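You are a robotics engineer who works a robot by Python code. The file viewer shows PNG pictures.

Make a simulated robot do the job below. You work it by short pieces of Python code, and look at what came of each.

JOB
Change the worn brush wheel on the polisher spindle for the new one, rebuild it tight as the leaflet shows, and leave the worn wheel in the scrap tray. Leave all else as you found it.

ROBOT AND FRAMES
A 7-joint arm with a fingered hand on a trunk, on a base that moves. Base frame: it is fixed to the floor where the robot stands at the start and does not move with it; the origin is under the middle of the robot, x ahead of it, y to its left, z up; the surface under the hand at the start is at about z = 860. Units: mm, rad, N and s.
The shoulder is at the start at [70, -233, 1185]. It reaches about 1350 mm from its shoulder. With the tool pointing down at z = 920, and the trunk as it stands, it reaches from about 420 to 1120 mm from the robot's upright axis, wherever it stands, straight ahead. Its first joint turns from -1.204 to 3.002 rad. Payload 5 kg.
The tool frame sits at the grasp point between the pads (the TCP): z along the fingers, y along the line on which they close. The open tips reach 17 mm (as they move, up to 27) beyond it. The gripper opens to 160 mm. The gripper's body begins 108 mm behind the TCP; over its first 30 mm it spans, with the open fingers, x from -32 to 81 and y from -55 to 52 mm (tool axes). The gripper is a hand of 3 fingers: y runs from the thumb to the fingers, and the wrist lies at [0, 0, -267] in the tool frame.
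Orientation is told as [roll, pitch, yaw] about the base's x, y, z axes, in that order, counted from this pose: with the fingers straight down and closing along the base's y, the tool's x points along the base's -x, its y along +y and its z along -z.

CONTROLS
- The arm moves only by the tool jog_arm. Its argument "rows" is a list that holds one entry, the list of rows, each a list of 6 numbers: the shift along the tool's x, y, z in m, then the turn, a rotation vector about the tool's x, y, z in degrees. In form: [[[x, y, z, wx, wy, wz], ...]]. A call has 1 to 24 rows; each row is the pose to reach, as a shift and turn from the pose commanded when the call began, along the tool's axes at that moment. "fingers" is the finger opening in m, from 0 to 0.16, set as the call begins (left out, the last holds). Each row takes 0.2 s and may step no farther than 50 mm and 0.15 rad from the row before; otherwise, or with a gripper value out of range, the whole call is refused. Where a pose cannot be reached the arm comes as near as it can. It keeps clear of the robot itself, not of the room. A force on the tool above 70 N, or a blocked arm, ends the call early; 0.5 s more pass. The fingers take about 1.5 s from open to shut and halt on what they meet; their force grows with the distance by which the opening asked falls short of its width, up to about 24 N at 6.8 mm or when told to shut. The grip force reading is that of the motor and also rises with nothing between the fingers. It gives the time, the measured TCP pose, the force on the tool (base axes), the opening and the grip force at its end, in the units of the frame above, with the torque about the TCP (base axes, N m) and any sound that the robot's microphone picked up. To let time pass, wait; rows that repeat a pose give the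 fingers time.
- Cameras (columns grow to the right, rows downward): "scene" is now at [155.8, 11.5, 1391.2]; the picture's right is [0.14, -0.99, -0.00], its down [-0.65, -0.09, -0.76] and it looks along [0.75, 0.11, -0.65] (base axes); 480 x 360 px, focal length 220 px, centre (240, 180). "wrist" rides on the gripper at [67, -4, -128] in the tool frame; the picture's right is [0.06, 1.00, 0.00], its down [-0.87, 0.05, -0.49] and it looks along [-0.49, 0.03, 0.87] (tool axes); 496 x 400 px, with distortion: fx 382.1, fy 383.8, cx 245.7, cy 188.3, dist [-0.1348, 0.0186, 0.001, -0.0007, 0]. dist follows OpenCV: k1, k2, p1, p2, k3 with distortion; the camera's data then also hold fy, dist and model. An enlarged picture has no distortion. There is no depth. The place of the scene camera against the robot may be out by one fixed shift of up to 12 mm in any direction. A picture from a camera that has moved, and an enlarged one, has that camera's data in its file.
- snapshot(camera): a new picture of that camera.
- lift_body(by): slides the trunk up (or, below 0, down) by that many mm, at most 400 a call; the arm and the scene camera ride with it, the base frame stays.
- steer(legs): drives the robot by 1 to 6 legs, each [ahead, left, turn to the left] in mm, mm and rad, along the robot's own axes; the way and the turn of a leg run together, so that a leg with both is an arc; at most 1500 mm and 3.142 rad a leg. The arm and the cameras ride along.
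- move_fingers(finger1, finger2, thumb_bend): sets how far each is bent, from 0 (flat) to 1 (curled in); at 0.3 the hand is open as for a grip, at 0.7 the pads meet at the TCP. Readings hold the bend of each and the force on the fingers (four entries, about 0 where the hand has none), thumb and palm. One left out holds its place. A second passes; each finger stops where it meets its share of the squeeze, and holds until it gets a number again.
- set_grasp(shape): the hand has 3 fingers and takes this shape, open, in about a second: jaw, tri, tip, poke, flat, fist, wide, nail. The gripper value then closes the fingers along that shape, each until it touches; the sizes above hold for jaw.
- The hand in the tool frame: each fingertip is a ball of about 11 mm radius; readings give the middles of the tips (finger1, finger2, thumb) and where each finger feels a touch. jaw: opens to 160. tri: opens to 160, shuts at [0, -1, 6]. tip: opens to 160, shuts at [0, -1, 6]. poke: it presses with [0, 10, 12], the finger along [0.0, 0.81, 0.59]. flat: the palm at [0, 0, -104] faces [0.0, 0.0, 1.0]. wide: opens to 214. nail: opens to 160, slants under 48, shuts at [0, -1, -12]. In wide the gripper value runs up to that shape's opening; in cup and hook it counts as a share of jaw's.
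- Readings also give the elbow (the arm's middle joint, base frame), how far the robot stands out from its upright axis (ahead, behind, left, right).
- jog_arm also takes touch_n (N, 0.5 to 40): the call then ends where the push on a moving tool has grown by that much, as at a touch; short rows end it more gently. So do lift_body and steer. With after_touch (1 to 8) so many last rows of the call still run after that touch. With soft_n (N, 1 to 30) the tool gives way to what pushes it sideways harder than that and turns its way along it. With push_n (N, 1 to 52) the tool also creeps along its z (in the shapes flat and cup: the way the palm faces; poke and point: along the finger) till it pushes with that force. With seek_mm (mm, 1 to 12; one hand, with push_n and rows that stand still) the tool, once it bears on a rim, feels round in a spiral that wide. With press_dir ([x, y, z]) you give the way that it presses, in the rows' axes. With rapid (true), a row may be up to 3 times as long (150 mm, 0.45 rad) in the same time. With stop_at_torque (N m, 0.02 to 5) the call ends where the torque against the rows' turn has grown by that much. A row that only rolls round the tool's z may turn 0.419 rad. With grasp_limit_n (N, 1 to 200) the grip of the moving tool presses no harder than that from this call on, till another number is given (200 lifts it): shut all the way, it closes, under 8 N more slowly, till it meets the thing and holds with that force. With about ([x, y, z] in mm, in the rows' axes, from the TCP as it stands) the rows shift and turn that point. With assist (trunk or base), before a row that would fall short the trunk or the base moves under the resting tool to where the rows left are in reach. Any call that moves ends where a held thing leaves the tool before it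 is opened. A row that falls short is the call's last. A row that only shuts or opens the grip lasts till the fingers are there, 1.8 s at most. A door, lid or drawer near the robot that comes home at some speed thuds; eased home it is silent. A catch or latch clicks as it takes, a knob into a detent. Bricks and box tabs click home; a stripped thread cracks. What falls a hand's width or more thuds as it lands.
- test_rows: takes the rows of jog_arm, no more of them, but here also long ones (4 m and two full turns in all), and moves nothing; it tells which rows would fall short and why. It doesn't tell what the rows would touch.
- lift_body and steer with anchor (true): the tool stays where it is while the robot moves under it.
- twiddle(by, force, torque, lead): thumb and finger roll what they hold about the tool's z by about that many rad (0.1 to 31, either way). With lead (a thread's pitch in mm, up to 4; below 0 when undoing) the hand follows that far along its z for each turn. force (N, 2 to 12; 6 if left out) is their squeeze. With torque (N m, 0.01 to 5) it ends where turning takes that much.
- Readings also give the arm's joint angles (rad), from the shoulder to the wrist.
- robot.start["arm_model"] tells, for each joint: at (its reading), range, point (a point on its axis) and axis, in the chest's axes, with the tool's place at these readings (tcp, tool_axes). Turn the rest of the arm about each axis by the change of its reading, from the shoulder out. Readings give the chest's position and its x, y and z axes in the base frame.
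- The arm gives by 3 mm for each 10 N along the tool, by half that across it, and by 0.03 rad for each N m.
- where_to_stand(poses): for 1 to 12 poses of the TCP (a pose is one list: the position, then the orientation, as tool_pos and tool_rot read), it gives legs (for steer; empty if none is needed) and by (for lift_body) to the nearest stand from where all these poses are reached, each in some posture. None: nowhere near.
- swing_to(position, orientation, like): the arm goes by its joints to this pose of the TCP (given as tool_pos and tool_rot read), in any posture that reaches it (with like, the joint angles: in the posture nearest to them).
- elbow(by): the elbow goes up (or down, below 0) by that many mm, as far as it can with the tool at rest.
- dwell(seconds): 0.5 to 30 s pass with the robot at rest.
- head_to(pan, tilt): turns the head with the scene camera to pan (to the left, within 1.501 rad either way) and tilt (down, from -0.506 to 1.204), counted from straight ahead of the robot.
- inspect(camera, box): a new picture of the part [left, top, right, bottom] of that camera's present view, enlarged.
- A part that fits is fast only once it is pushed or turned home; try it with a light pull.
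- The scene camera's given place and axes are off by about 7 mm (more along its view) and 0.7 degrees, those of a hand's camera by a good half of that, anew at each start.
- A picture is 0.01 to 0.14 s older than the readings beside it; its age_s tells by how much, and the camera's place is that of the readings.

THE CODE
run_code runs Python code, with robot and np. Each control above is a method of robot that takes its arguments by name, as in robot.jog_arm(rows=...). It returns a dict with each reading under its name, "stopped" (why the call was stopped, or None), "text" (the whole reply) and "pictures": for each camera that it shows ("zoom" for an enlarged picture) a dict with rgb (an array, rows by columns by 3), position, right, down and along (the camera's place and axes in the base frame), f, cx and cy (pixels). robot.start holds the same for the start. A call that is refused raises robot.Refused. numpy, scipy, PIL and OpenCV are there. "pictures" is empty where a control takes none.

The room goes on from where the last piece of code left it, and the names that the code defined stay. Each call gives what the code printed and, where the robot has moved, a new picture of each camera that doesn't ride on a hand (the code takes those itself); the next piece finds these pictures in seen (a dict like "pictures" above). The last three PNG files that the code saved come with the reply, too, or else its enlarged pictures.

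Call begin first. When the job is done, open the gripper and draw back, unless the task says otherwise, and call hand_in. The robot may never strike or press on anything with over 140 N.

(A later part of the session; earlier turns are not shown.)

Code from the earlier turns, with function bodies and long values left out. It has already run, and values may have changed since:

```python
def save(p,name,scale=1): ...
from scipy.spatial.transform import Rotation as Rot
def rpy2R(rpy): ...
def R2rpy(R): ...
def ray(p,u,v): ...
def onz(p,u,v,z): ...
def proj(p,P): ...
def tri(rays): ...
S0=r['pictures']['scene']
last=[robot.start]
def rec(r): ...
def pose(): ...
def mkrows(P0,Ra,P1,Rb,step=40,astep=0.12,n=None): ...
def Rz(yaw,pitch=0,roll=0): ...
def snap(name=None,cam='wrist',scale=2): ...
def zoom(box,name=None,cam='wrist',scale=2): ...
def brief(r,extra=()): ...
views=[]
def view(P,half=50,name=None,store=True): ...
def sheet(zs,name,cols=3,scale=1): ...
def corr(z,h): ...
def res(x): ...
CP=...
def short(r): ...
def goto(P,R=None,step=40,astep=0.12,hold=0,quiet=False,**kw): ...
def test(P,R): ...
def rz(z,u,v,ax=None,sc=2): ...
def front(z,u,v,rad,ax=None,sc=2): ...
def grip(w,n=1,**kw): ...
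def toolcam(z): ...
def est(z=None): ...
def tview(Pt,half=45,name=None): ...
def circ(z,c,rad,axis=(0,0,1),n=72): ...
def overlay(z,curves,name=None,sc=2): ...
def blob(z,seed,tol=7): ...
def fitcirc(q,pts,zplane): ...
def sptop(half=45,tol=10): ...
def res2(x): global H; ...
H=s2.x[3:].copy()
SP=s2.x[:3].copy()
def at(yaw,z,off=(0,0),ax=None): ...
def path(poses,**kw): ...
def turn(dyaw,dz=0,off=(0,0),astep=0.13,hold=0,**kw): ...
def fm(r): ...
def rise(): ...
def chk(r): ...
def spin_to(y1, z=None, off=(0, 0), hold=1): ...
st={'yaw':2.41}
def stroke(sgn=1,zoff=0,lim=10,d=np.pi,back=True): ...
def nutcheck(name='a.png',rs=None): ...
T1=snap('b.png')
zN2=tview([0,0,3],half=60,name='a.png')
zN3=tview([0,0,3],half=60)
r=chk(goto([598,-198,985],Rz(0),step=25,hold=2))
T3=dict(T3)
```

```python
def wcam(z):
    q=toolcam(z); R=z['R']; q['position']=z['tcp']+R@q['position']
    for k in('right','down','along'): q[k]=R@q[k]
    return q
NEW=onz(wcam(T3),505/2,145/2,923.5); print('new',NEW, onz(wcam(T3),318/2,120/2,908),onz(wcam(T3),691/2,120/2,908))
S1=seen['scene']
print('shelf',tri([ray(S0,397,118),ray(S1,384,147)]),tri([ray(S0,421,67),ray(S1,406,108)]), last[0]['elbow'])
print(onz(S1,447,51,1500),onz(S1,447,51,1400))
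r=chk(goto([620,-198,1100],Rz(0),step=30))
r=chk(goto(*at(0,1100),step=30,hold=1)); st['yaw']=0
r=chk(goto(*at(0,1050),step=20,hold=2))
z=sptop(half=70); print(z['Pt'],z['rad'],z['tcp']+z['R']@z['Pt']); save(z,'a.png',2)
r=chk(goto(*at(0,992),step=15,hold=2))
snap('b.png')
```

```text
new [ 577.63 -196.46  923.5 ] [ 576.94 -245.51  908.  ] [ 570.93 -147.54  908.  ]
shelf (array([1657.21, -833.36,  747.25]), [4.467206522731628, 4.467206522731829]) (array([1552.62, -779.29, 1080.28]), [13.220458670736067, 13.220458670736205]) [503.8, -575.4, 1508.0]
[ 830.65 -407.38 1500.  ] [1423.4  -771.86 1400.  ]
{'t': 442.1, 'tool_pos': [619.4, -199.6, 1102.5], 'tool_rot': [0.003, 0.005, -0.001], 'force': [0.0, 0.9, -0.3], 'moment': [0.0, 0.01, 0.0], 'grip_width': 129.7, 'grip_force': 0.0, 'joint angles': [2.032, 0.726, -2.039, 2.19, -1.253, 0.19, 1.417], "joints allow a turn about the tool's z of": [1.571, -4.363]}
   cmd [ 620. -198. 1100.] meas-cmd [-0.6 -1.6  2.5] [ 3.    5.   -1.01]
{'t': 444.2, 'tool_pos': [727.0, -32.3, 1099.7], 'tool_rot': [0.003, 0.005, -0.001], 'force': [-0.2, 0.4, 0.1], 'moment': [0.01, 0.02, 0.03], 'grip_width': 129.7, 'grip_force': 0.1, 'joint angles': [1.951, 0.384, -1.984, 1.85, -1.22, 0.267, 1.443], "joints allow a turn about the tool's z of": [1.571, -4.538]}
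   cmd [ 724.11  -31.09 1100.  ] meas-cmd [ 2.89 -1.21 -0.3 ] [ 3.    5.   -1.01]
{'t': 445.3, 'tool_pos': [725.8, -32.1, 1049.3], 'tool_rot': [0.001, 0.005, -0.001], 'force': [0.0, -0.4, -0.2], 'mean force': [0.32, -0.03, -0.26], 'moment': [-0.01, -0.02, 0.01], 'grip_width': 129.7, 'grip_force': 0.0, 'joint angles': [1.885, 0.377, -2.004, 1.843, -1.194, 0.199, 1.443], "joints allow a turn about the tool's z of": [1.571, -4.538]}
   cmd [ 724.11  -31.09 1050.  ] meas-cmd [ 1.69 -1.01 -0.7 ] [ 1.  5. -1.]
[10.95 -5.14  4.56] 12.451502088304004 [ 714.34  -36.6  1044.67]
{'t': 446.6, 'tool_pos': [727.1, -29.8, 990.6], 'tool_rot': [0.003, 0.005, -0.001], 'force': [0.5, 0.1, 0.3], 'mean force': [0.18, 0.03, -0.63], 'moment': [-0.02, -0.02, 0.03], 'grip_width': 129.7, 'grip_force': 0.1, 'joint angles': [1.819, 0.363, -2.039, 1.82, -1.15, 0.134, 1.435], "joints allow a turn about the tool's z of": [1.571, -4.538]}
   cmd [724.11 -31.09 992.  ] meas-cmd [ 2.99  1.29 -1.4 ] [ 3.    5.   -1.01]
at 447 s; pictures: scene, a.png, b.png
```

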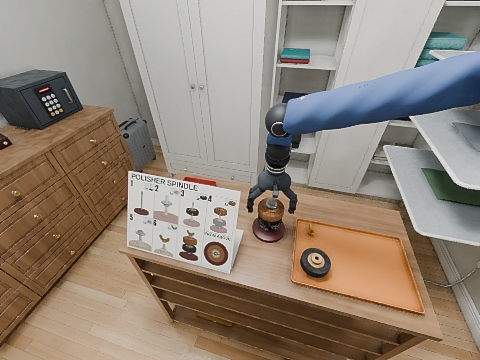

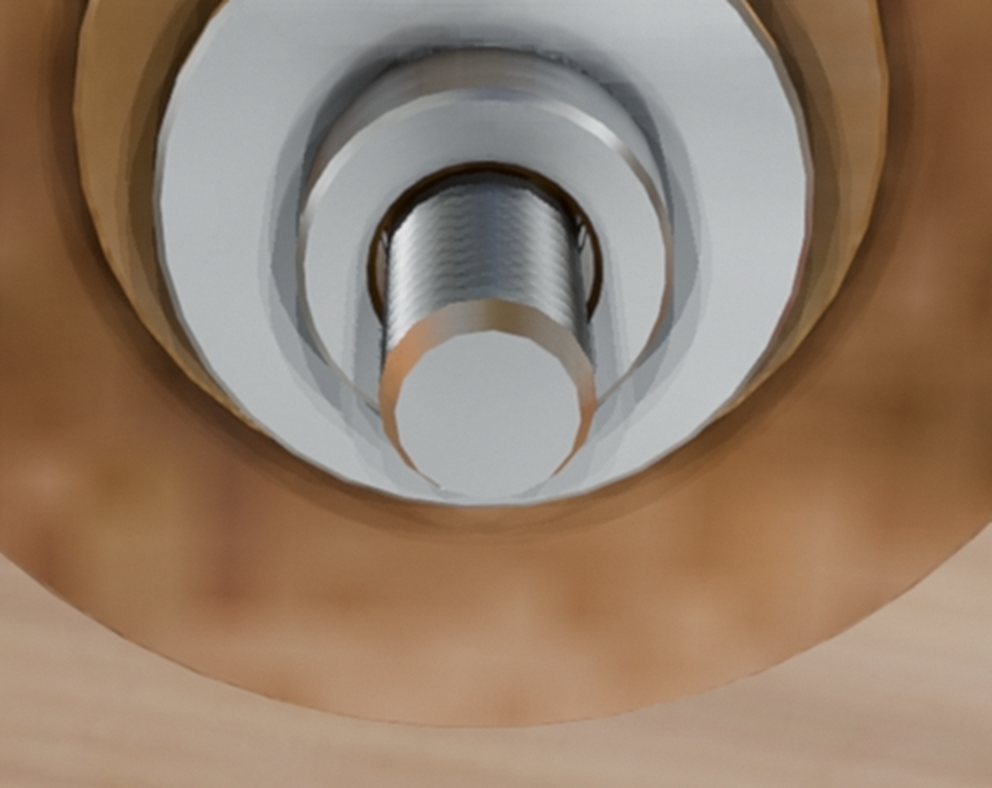

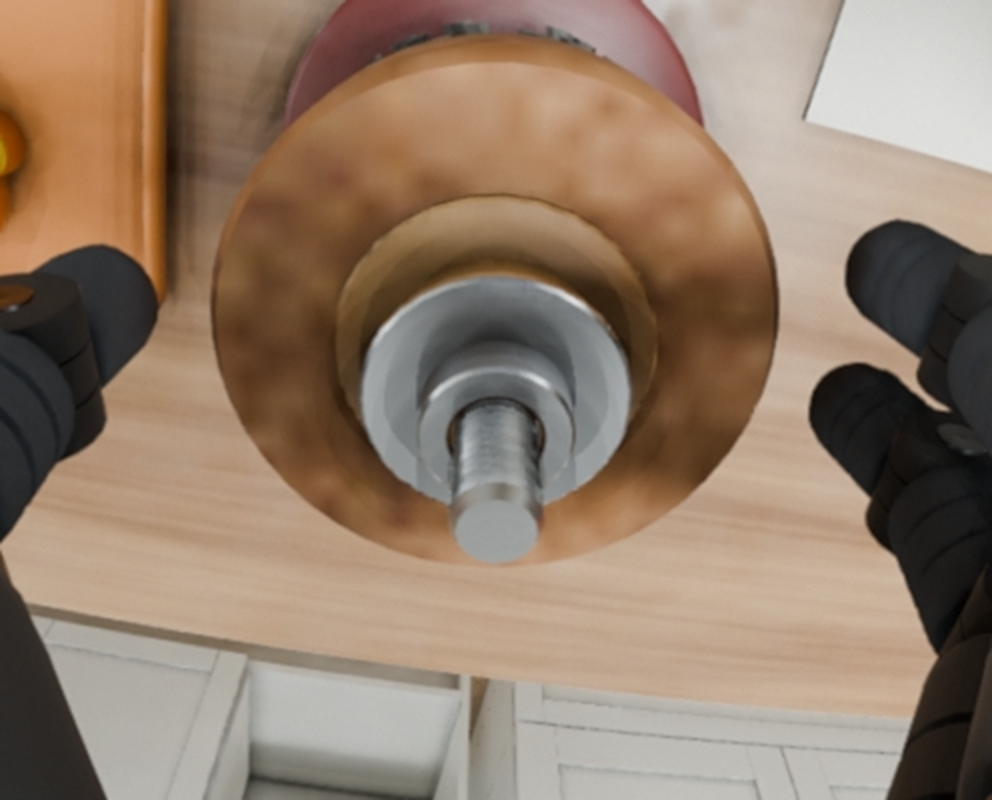

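```python
FULL=toolcam(views[0]['full'])
p=onz(FULL,496/2,529/2,991-SP[2]); print(p)
goto(CP[0]+CP[1]@np.array([p[0],p[1],0]),hold=2)
r=chk(grip(0,n=3,grasp_limit_n=18)); r=chk(grip(0,n=3)); brief(r,('fingertips','finger forces'))
B0=snap('a.png')
for dz in (4,8,12):
    r=goto(CP[0]+[0,0,dz],step=2,hold=2,touch_n=8,quiet=True); print(fm(r))
    if r['stopped']: break
B1=snap('b.png')
zoom([250,180,290,245],'c.png',cam='scene')
```

```text
[  0.14  -1.11 -53.63]
{'t': 447.3, 'tool_pos': [725.2, -33.0, 992.0], 'tool_rot': [0.003, 0.005, -0.001], 'force': [-1.2, -0.9, 0.1], 'mean force': [0.35, 0.04, 0.27], 'moment': [0.02, -0.01, -0.01], 'grip_width': 129.7, 'grip_force': 0.1, 'joint angles': [1.82, 0.367, -2.039, 1.822, -1.15, 0.134, 1.433], "joints allow a turn about the tool's z of": [1.571, -4.538]}
   cmd [723.97 -32.2  992.  ] meas-cmd [ 1.23 -0.8   0.  ] [ 3.    5.   -1.01]
{'t': 450.6, 'tool_pos': [726.1, -31.7, 991.8], 'tool_rot': [0.003, 0.005, -0.001], 'force': [0.0, 1.0, -0.1], 'mean force': [-0.22, 1.64, 0.08], 'moment': [-0.01, 0.0, 0.01], 'grip_width': 89.7, 'grip_force': 17.7, 'finger forces': [9.0, 9.0, 0.0, 0.1, 16.4, 0.0], 'fingertips': [[14.8, 54.4, 6.1], [-14.4, 53.6, 6.0], [0.2, -59.0, 4.5]], 'touch': [[13.2, 45.6, 5.8], [-13.0, 46.3, 6.0], [-0.2, -50.3, 4.2]], 'joint angles': [1.82, 0.367, -2.039, 1.822, -1.15, 0.134, 1.433], "joints allow a turn about the tool's z of": [1.571, -4.538]}
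(None, -0.001, [726.6, -33.0, 996.3], [0.53, 2.28, -2.4], [-0.04, -0.02, -0.03], 89.9, [9.4, 9.5, 16.7], [])
(None, -0.001, [726.0, -32.4, 1002.7], [-0.07, 1.91, -1.66], [-0.01, 0.03, 0.0], 89.8, [9.4, 9.4, 16.9], [])
(None, -0.001, [724.5, -32.2, 1015.8], [0.26, 2.03, -2.37], [-0.01, -0.02, -0.02], 89.8, [9.3, 9.4, 16.9], [])
at 455 s; pictures: scene, a.png, b.png, c.png
```

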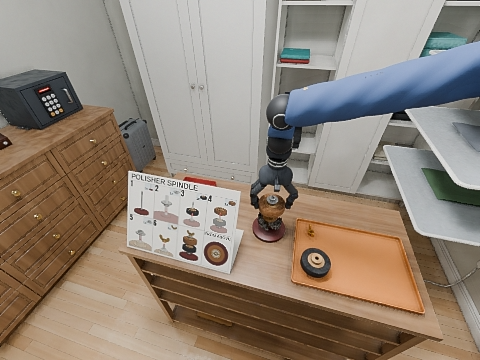

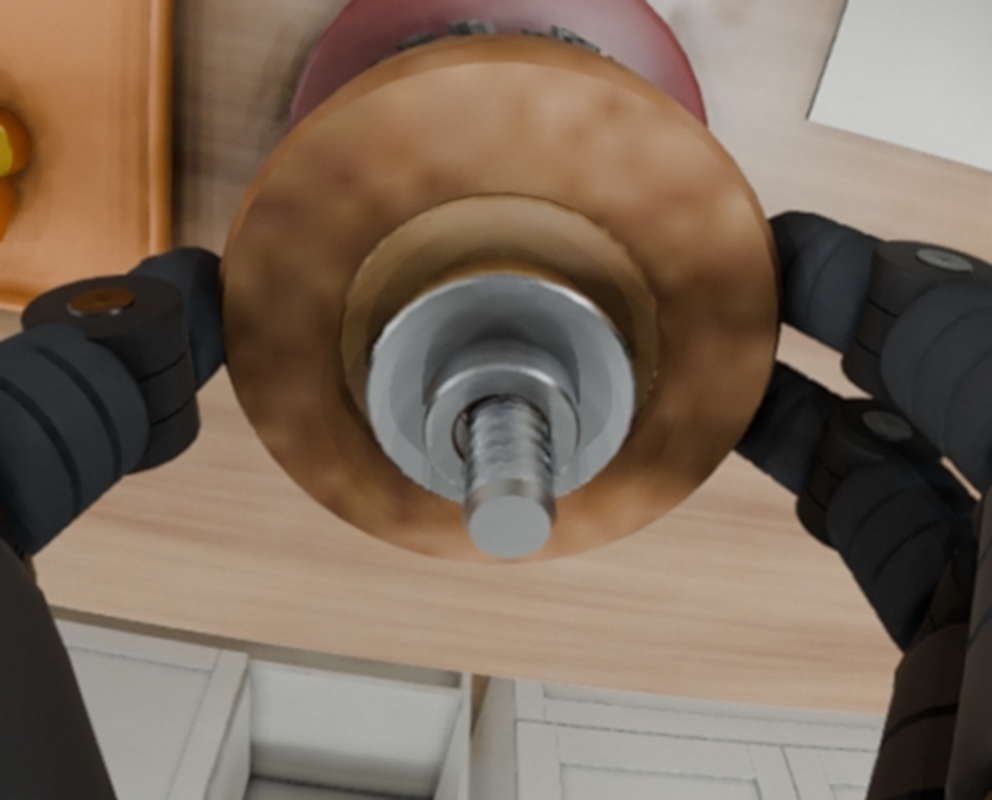

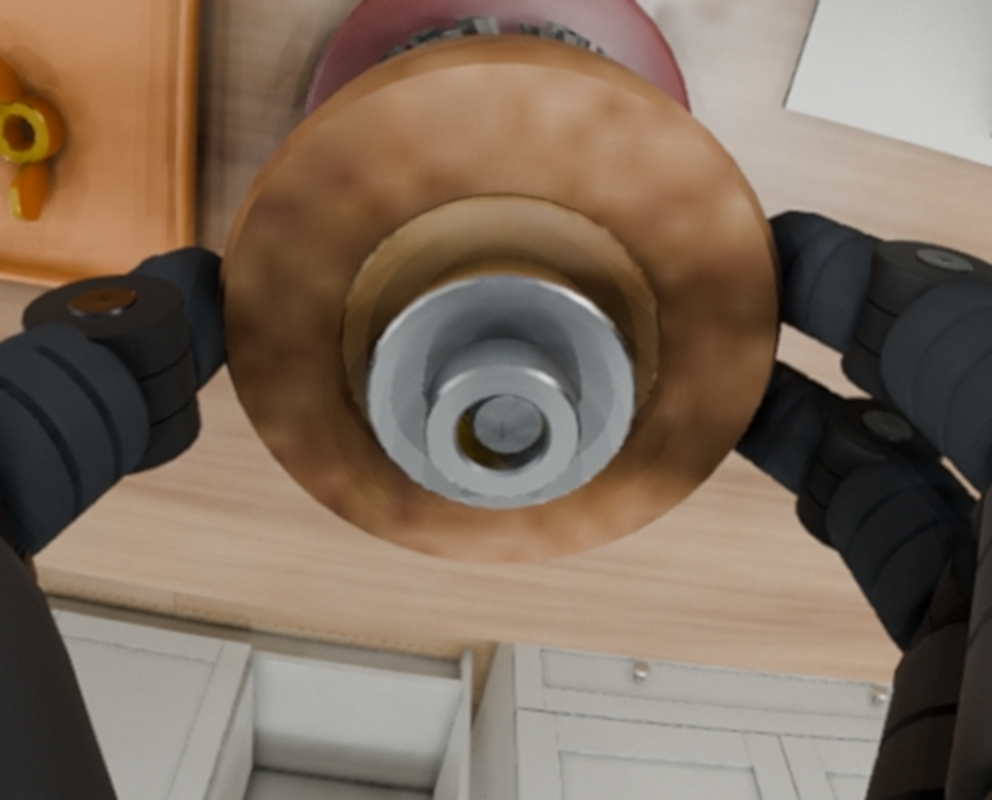

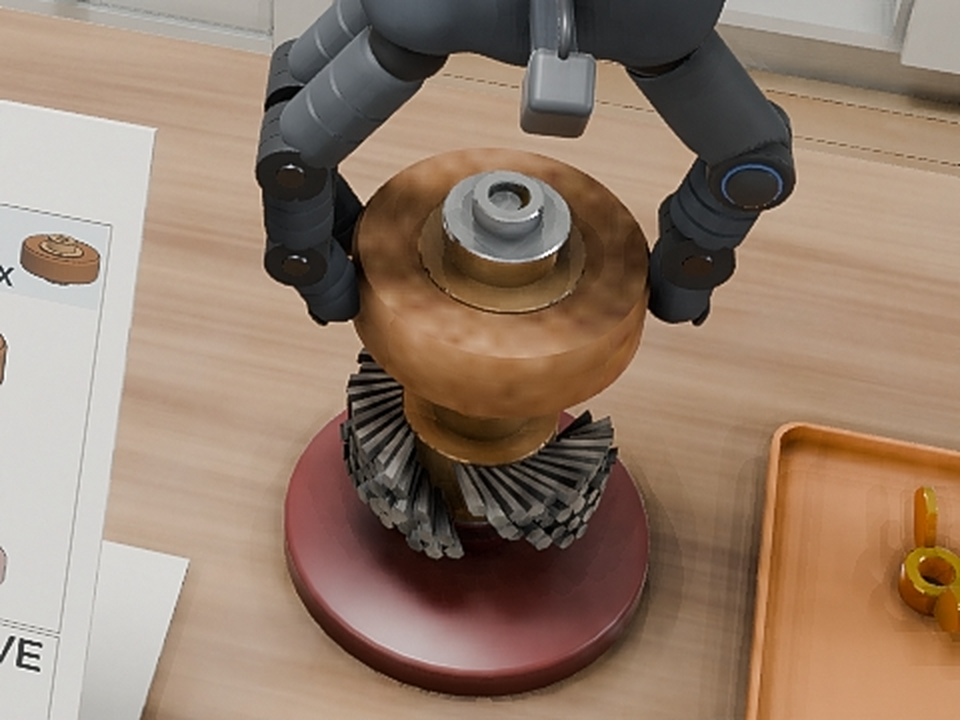

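```python
r=goto(CP[0]+[0,0.6,36],step=3,hold=2,touch_n=8,quiet=True); print(fm(r)); chk(r)
r=goto(CP[0]+[0,0,40],step=3,hold=2,touch_n=8,quiet=True); print(fm(r)); chk(r)
r=chk(goto(CP[0]+[0,0,20],step=5,hold=2,quiet=True)); print(fm(r))
B2=snap('a.png')
def smooth(P,R=None,vmax=22,**kw):
    # eased straight move
    P=np.array(P,float); P0,Ra=CP[0].copy(),CP[1].copy(); R=Ra if R is None else R
    w=Rot.from_matrix(R@Ra.T).as_rotvec()
    n=int(max(3,np.ceil(np.linalg.norm(P-P0)*1.57/vmax),np.ceil(np.linalg.norm(w)*1.57/0.12))); assert n<=23,n
    ss=(1-np.cos(np.pi*np.arange(1,n+1)/n))/2
    ps=[(P0+(P-P0)*s_,Rot.from_rotvec(w*s_).as_matrix()@Ra) for s_ in ss]
    r=path(ps+[ps[-1]],**kw); print(fm(r)); return chk(r)
smooth([670,-345,1112],vmax=24)
smooth([670,-345,915],vmax=20)
r=goto([670,-345,895],step=1,touch_n=2.5)
B3=snap('b.png')
```

```text
(None, -0.001, [727.3, -32.3, 1051.7], [0.12, -0.01, -1.23], [-0.01, 0.0, -0.01], 89.8, [9.2, 9.2, 17.8], [])
(None, -0.001, [726.9, -33.9, 1091.6], [-0.3, -0.29, -1.77], [0.0, -0.01, 0.0], 89.8, [9.1, 9.2, 17.7], [])
(None, -0.001, [726.4, -33.6, 1112.3], [0.12, 0.02, -1.5], [0.01, -0.03, 0.0], 89.8, [9.2, 9.2, 17.8], [])
(None, -0.001, [670.1, -345.6, 1112.7], [-0.3, 0.1, -1.4], [0.0, 0.0, 0.02], 89.8, [9.2, 9.2, 17.7], [])
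(None, -0.001, [668.8, -346.9, 914.5], [-0.3, 0.1, -2.4], [0.0, 0.0, -0.02], 89.8, [9.2, 9.2, 17.7], [])
{'stopped': "stopped in row 16: the force on the tool changed by as much as was asked; the commanded pose now lies on the row's line, as far along as the tool got", 't': 474.7, 'tool_pos': [670.9, -344.5, 899.6], 'tool_rot': [0.003, 0.005, -0.001], 'force': [-0.6, 0.3, -1.2], 'moment': [0.0, 0.02, -0.02], 'grip_width': 89.8, 'grip_force': 18.0, 'touch': [[13.1, 46.1, 5.8], [-12.3, 46.2, 6.3], [-0.7, -51.0, 5.3]], 'joint angles': [1.751, 0.89, -2.159, 1.946, -1.114, -0.054, 1.012], "joints allow a turn about the tool's z of": [1.92, -4.014], 'stopped in row 16': "the force on the tool changed by as much as was asked; the commanded pose now lies on the row's line, as far along as the tool got"}
   cmd [ 670.9 -344.5  899.6] meas-cmd [0. 0. 0.] [0. 0. 0.]
at 475 s; pictures: scene, a.png, b.png
```

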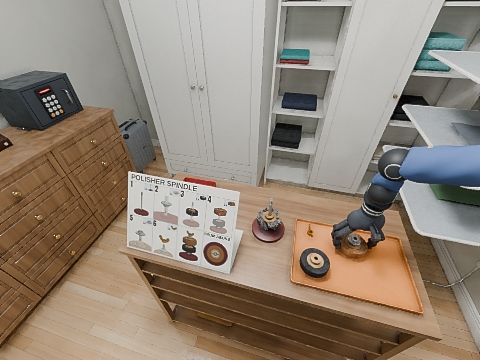

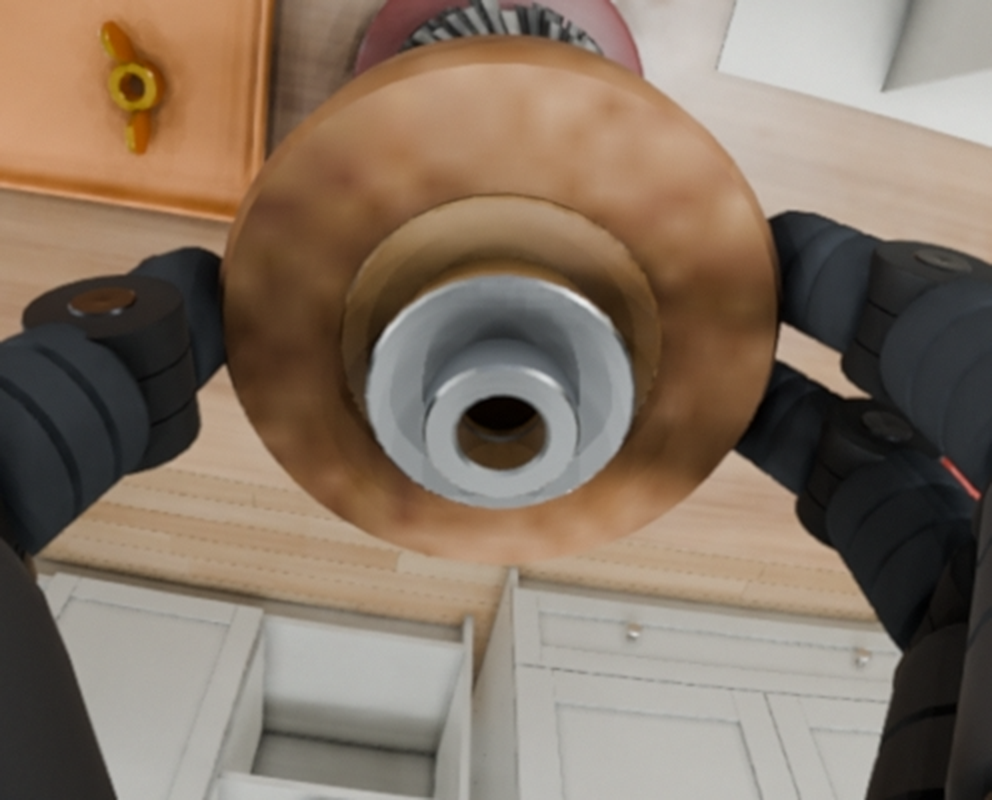

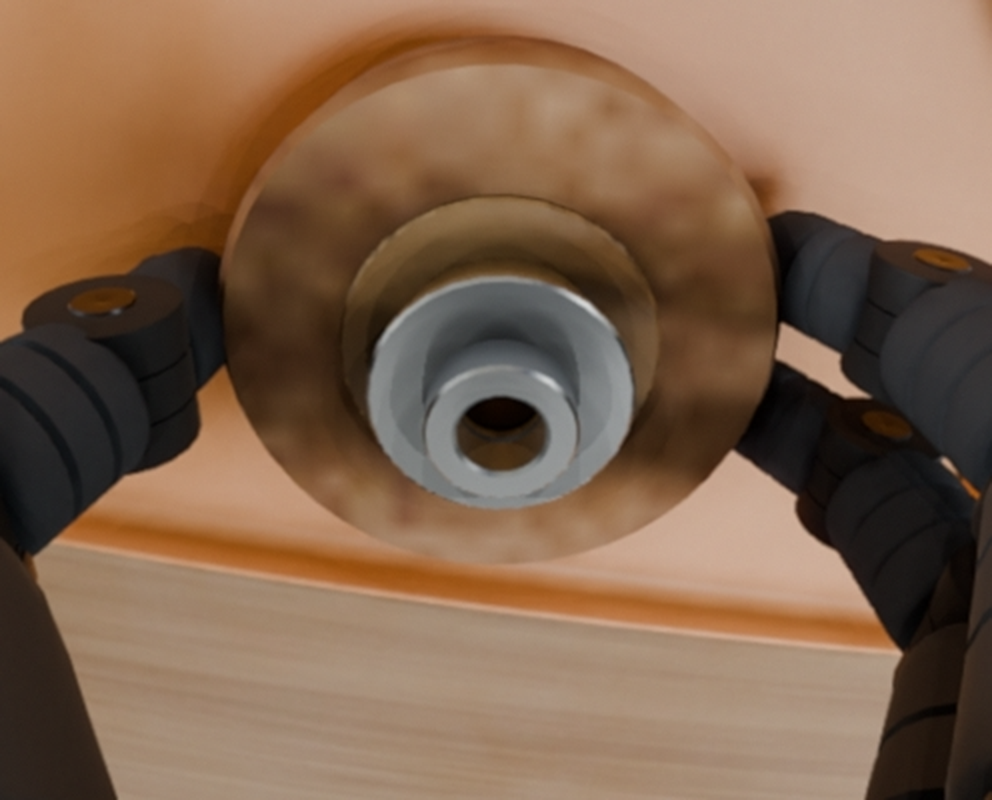

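```python
r=goto(CP[0]+[0,0,-0.7],hold=2,quiet=True); print(fm(r))
BRP=CP[0].copy()
chk(grip(0,n=3,grasp_limit_n=4)); chk(grip(102)); chk(grip(128))
B4=snap('a.png')
chk(goto(CP[0]+[0,0,70],Rz(0),step=12,quiet=True))
chk(goto([670,-345,1110],Rz(0),step=30,quiet=True))
chk(goto(*at(0,1110),step=35,quiet=True))
chk(goto(*at(0,1040),step=25,hold=2))
Wn=dict(snap('b.png')); Wn['tcp'],Wn['R']=est(Wn)
zoom([245,195,295,245],'c.png',cam='scene')
```

```text
(None, -0.001, [670.9, -344.5, 899.4], [0.75, 0.4, 1.56], [-0.03, 0.0, 0.0], 89.8, [9.3, 9.3, 17.5], [])
{'t': 486.6, 'tool_pos': [723.7, -28.5, 1041.0], 'tool_rot': [-0.002, -0.002, -0.003], 'force': [-0.7, -0.2, -0.3], 'mean force': [0.05, 0.07, 0.14], 'moment': [-0.01, 0.0, 0.0], 'grip_width': 126.2, 'grip_force': 0.1, 'joint angles': [1.876, 0.372, -2.007, 1.847, -1.19, 0.182, 1.45], "joints allow a turn about the tool's z of": [1.571, -4.538]}
   cmd [ 724.11  -31.09 1040.  ] meas-cmd [-0.41  2.59  1.  ] [-2. -2. -3.]
at 487 s; pictures: scene, a.png, b.png, c.png
```

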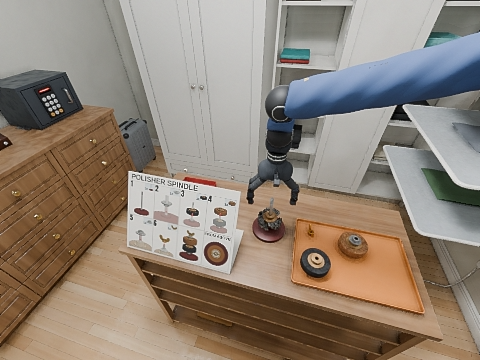

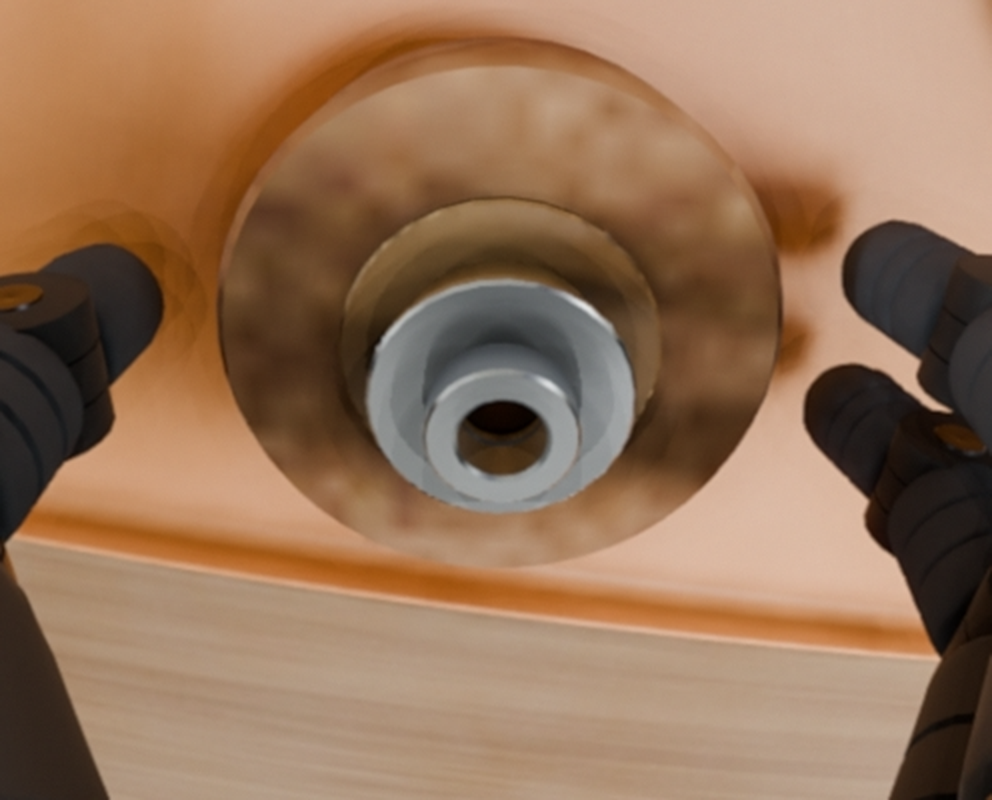

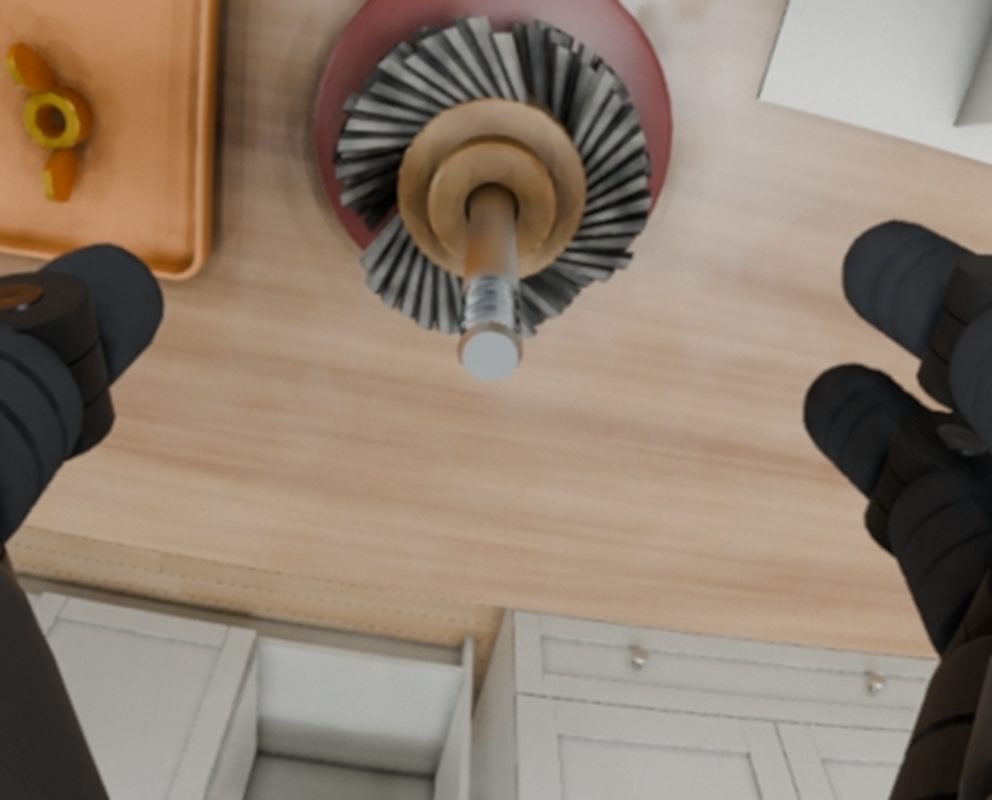

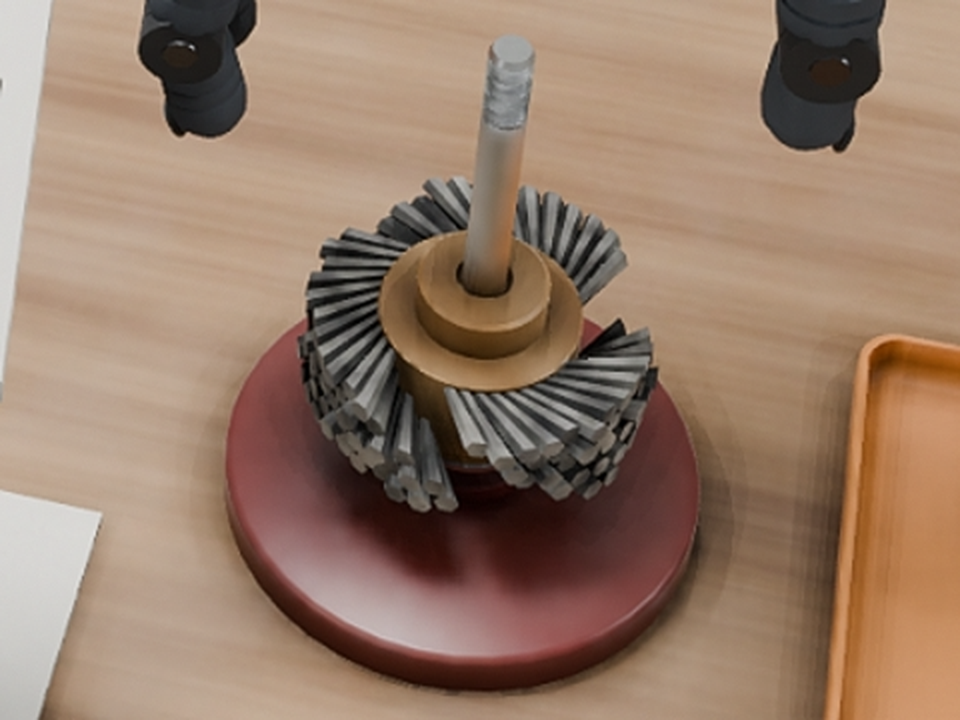

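```python
q=wcam(Wn); ax=onz(q,490/2,355/2,SP[2]); print('sp',ax)
def onaxis(q,u,v,ax):
    o,d=ray(q,u,v); dh=d[:2]; t=((ax[:2]-o[:2])@dh)/(dh@dh); return o+t*d
for n,(u,v) in dict(hub=(492,205),core=(491,190)).items(): print(n,onaxis(q,u/2,v/2,ax))
for zz in (954,957,960): print(zz,np.linalg.norm(onz(q,429/2,205/2,zz)-onz(q,556/2,205/2,zz)),onz(q,492/2,140/2,zz))
chk(grip(60))
chk(goto(*at(0,975),step=15,hold=1,quiet=True))
r=goto(*at(0,950),step=1.5,touch_n=2.5); 
snap('a.png')
chk(goto(*at(0,975),step=10,quiet=True));
```

```text
sp [ 724.95  -31.61 1044.63]
hub [724.95 -31.55 953.32]
core [724.96 -31.9  937.9 ]
954 36.48920789906774 [706.18 -32.67 954.  ]
957 35.976332474134885 [705.52 -32.7  957.  ]
960 35.46345704920203 [704.86 -32.73 960.  ]
{'stopped': "stopped in row 12: the force on the tool changed by as much as was asked; the commanded pose now lies on the row's line, as far along as the tool got", 't': 493.1, 'tool_pos': [723.2, -30.7, 959.6], 'tool_rot': [-0.002, 0.0, -0.003], 'force': [-0.8, -0.2, 1.3], 'moment': [0.03, 0.01, 0.01], 'grip_width': 60.1, 'grip_force': 0.1, 'touch': [[14.8, 40.7, 19.2], None, None], 'joint angles': [1.778, 0.358, -2.051, 1.812, -1.136, 0.089, 1.429], "joints allow a turn about the tool's z of": [1.571, -4.538], 'stopped in row 12': "the force on the tool changed by as much as was asked; the commanded pose now lies on the row's line, as far along as the tool got"}
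   cmd [723.2 -30.7 959.6] meas-cmd [0. 0. 0.] [0. 0. 0.]
at 494 s; pictures: scene, a.png
```

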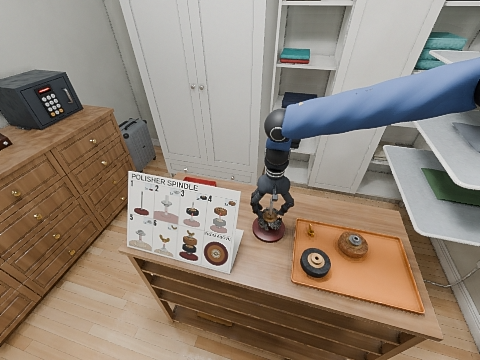

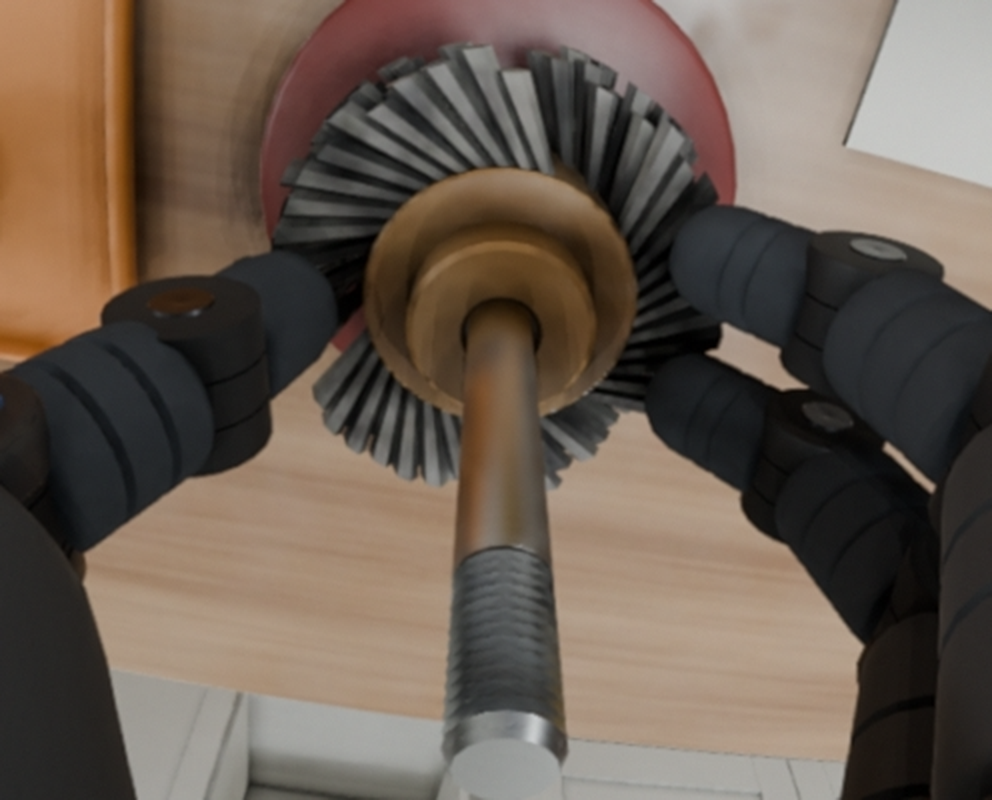

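```python
sheet([zN2,zN3],'c.png',cols=2)
chk(grip(125))
chk(goto(*at(-0.2,952),step=10,hold=1,quiet=True))
r=goto(*at(-0.2,938),step=1,touch_n=2.0); print(r['fingertips'],r['finger forces'])
snap('a.png')
```

```text
{'t': 499.1, 'tool_pos': [724.9, -32.1, 939.6], 'tool_rot': [0.0, -0.001, -0.198], 'force': [1.2, 0.0, 0.5], 'moment': [0.0, -0.02, 0.01], 'grip_width': 125.5, 'grip_force': 0.1, 'joint angles': [1.742, 0.361, -2.04, 1.794, -1.14, 0.065, 1.609], "joints allow a turn about the tool's z of": [1.396, -4.712]}
   cmd [724.11 -31.09 938.  ] meas-cmd [ 0.79 -1.01  1.6 ] [-0.2  -0.98  2.  ]
[[15.0, 73.2, 7.5], [-15.6, 73.4, 7.2], [0.1, -75.1, 4.9]] [0.1, 0.0, 0.0, 0.1, 0.0, 0.1]
at 499 s; pictures: scene, c.png, a.png
```

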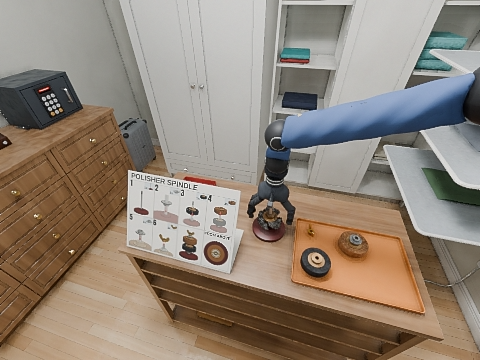

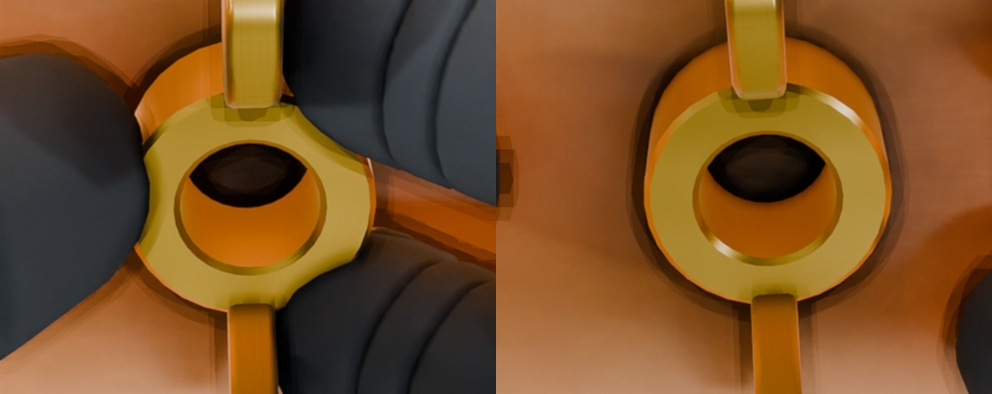

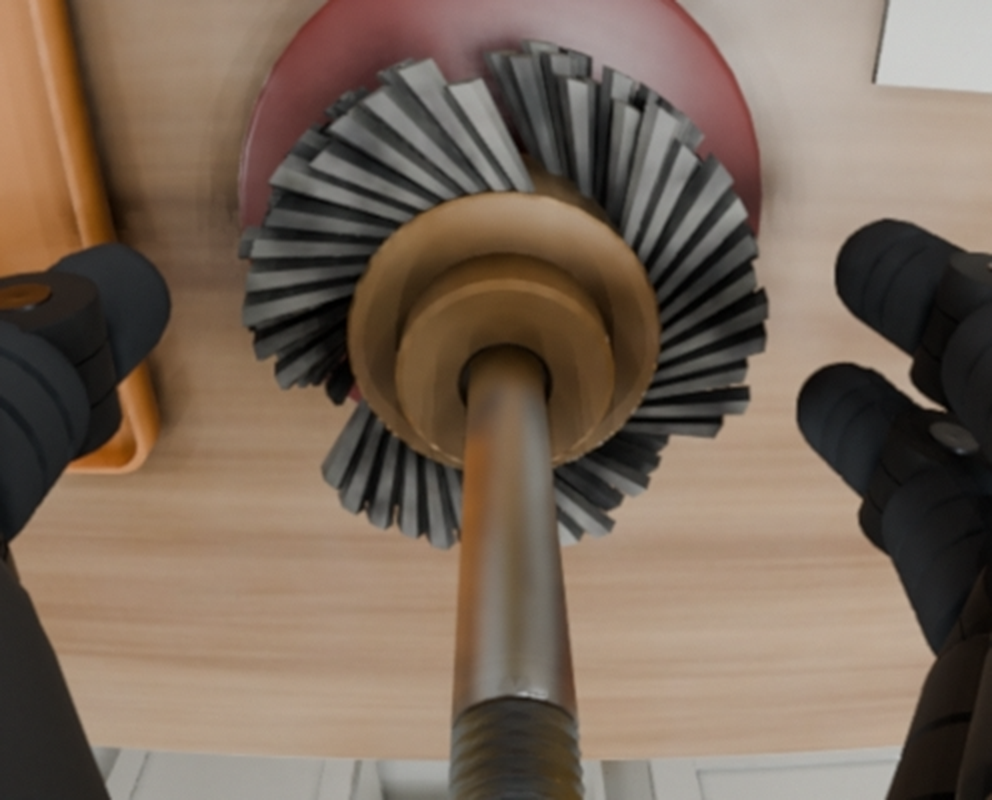

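```python
chk(goto(*at(-0.2,939.5),hold=1,quiet=True))
r=chk(grip(0,n=3,grasp_limit_n=18)); r=chk(grip(0,n=3)); brief(r,('fingertips','finger forces'))
ims=[snap()]
for dz in (4,10,20):
    r=goto(CP[0]+[0,0,dz],step=2,hold=2,touch_n=8,quiet=True); print(fm(r))
    if r['stopped']: break
ims.append(snap()); sheet(ims,'a.png',cols=2)
zoom([245,190,295,245],'c.png',cam='scene')
```

```text
{'t': 502.9, 'tool_pos': [726.2, -31.5, 940.5], 'tool_rot': [0.0, -0.001, -0.198], 'force': [-0.2, 1.3, 0.1], 'mean force': [0.18, 0.49, 0.01], 'moment': [-0.04, -0.01, 0.0], 'grip_width': 89.6, 'grip_force': 18.3, 'finger forces': [8.1, 8.7, 0.0, 0.0, 16.5, 0.1], 'fingertips': [[15.7, 54.2, 6.5], [-14.7, 55.0, 5.2], [-0.3, -57.7, 5.3]], 'touch': [[11.4, 46.8, 6.0], [-14.0, 46.9, 6.3], [-0.7, -49.5, 4.6]], 'joint angles': [1.744, 0.36, -2.039, 1.796, -1.141, 0.065, 1.611], "joints allow a turn about the tool's z of": [1.396, -4.712]}
(None, -0.196, [725.4, -31.0, 943.5], [0.21, 2.77, -1.95], [-0.05, 0.02, -0.02], 89.7, [8.9, 9.9, 16.2], [])
(None, -0.196, [725.8, -31.5, 955.1], [1.36, 4.16, -2.47], [-0.03, 0.02, 0.02], 90.1, [9.6, 10.4, 15.9], [])
(None, -0.198, [724.5, -32.1, 974.0], [-0.27, 0.82, -0.78], [-0.03, 0.0, 0.02], 90.1, [8.8, 9.5, 17.2], [])
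at 508 s; pictures: scene, a.png, c.png
```

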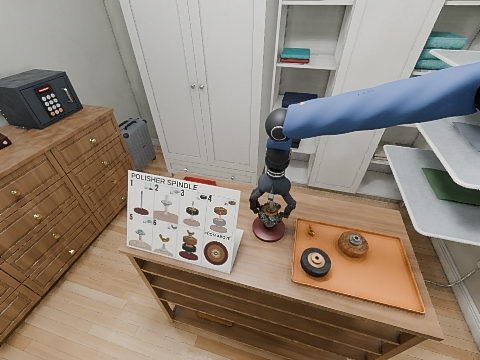

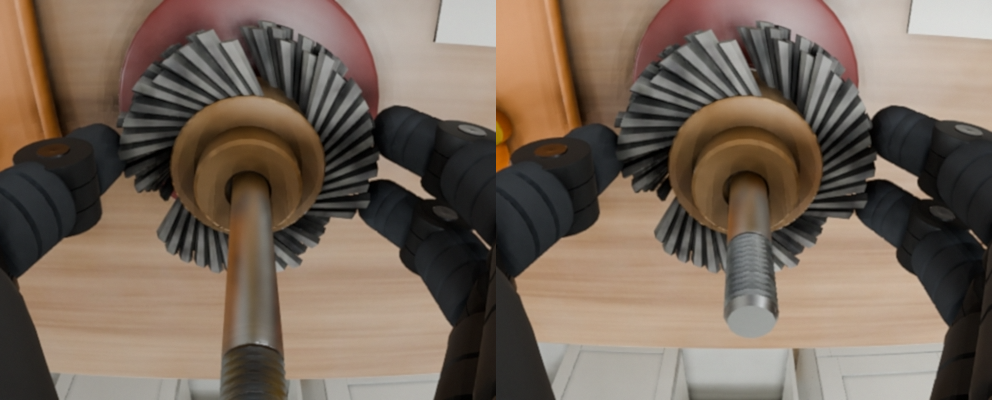

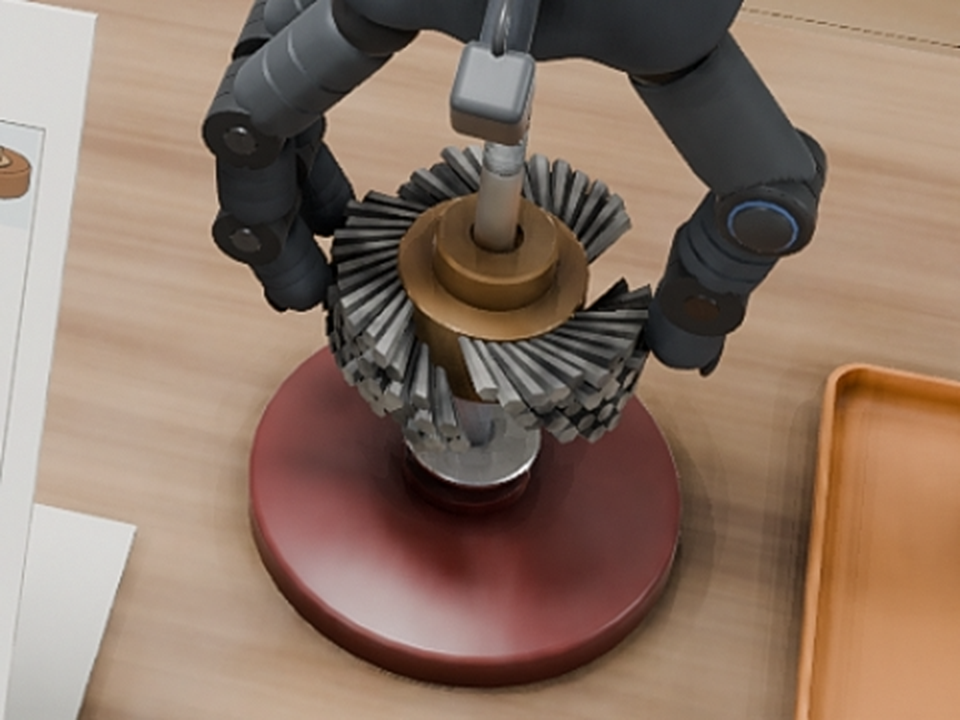

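```python
for dz in (45,45,45):
    r=goto(CP[0]+[0,0,dz],step=3,hold=2,touch_n=8,quiet=True); print(fm(r)); chk(r)
smooth([870,-31,1130],Rz(0))
zoom([245,195,295,245],'c.png',cam='scene')
def testpath(ps):
    P0,Ra=CP; rows=[]; Pp,Rp=P0,Ra
    for P,R in ps:
        rows.append([float(x) for x in np.r_[Ra.T@(np.array(P)-P0)/1000,np.degrees(Rot.from_matrix(Ra.T@R).as_rotvec())]])
    print(robot.test_rows(rows=[rows])['text'])
testpath([([878,y,1130],Rz(0)) for y in (50,150,250,335)]+[([878,335,z],Rz(0)) for z in (1050,980,905)])
```

```text
(None, -0.198, [724.7, -32.3, 1020.9], [-0.47, 1.63, -1.55], [0.02, 0.02, 0.0], 90.1, [8.8, 9.8, 16.9], [])
(None, -0.198, [726.0, -31.6, 1065.1], [-0.19, 0.56, -1.32], [0.01, 0.04, -0.03], 90.0, [8.5, 9.7, 17.1], [])
(None, -0.198, [724.8, -32.6, 1110.9], [-0.16, -0.65, -0.62], [-0.02, -0.03, 0.02], 90.0, [8.5, 9.3, 17.5], [])
(None, -0.003, [868.4, -31.3, 1130.7], [0.3, -0.1, -1.7], [-0.03, 0.04, -0.02], 90.0, [8.4, 9.2, 17.5], [])
would fall short: row 4, 5, 6, 7 (row 4: joint 2 at its end (1 is at the shoulder); short by 9.0 mm and 0.0 rad; no clear posture reaches the last pose from here; it does with the base 100.0 mm ahead and 0.0 to the left; it does with the tool turned by [0.262, 0.0, 0.0] rad about the base axes; with assist the robot looks for a place from which the rows are in reach)
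fingertips at the last pose, as now bent (base frame): [[864.0, 388.0, 901.0], [894.0, 389.0, 901.0], [879.0, 277.0, 902.0]]
at 521 s; pictures: scene, c.png
```

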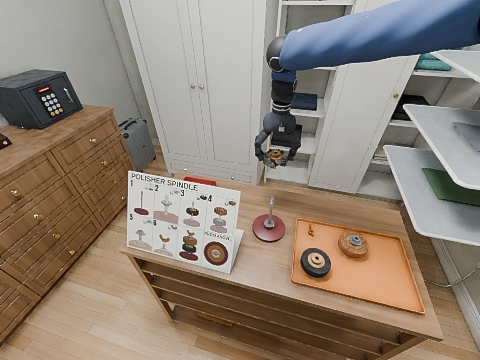

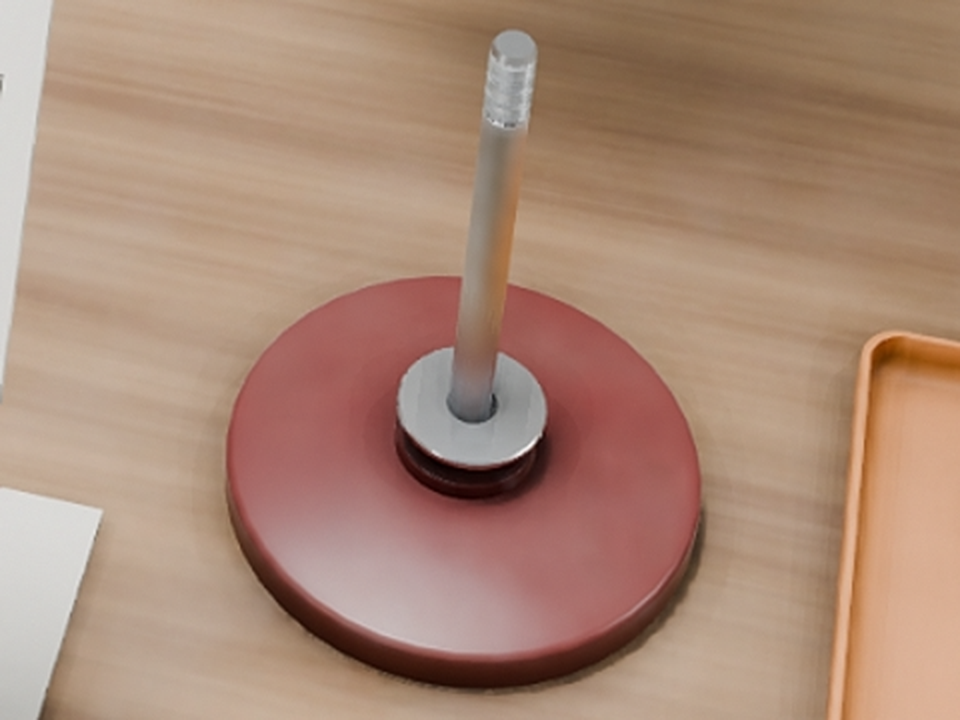

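```python
print([onz(S0,u,v,0) for u,v in [(0,305),(60,255),(105,222)]], onz(S0,163,308,0))
r=rec(robot.steer(legs=[[0,250,0]])); brief(r,('robot x, y, heading','stands out','elbow'))
CP[0],CP[1]=pose()
testpath([([878,335,1130],Rz(0))]+[([878,335,z],Rz(0)) for z in (1050,980,905)])
G1=dict(snap('a.png')); G1['tcp'],G1['R']=est(G1)
```

```text
[array([ 454.32, 1473.62,    0.  ]), array([ 792.99, 1366.76,    0.  ]), array([1102.25, 1228.47,    0.  ])] [569.59 521.99   0.  ]
{'t': 523.7, 'tool_pos': [869.4, 231.3, 1132.2], 'tool_rot': [0.005, -0.004, 0.0], 'force': [1.0, 0.2, -1.5], 'moment': [-0.01, -0.01, -0.01], 'grip_width': 90.0, 'grip_force': 17.8, 'touch': [[12.3, 47.2, 6.0], [-15.4, 47.1, 6.0], [-1.8, -49.6, 5.6]], 'joint angles': [1.977, 0.26, -2.079, 1.461, -1.211, 0.426, 1.183], 'elbow': [584.0, -85.4, 1607.8], 'robot x, y, heading': [-0.1, 261.2, 0.005], 'stands out': [930.0, 280.0, 280.0, 444.0]}
every row is in reach
fingertips at the last pose, as now bent (base frame): [[863.0, 388.0, 899.0], [893.0, 389.0, 899.0], [878.0, 277.0, 900.0]]
at 524 s; pictures: scene, a.png
```

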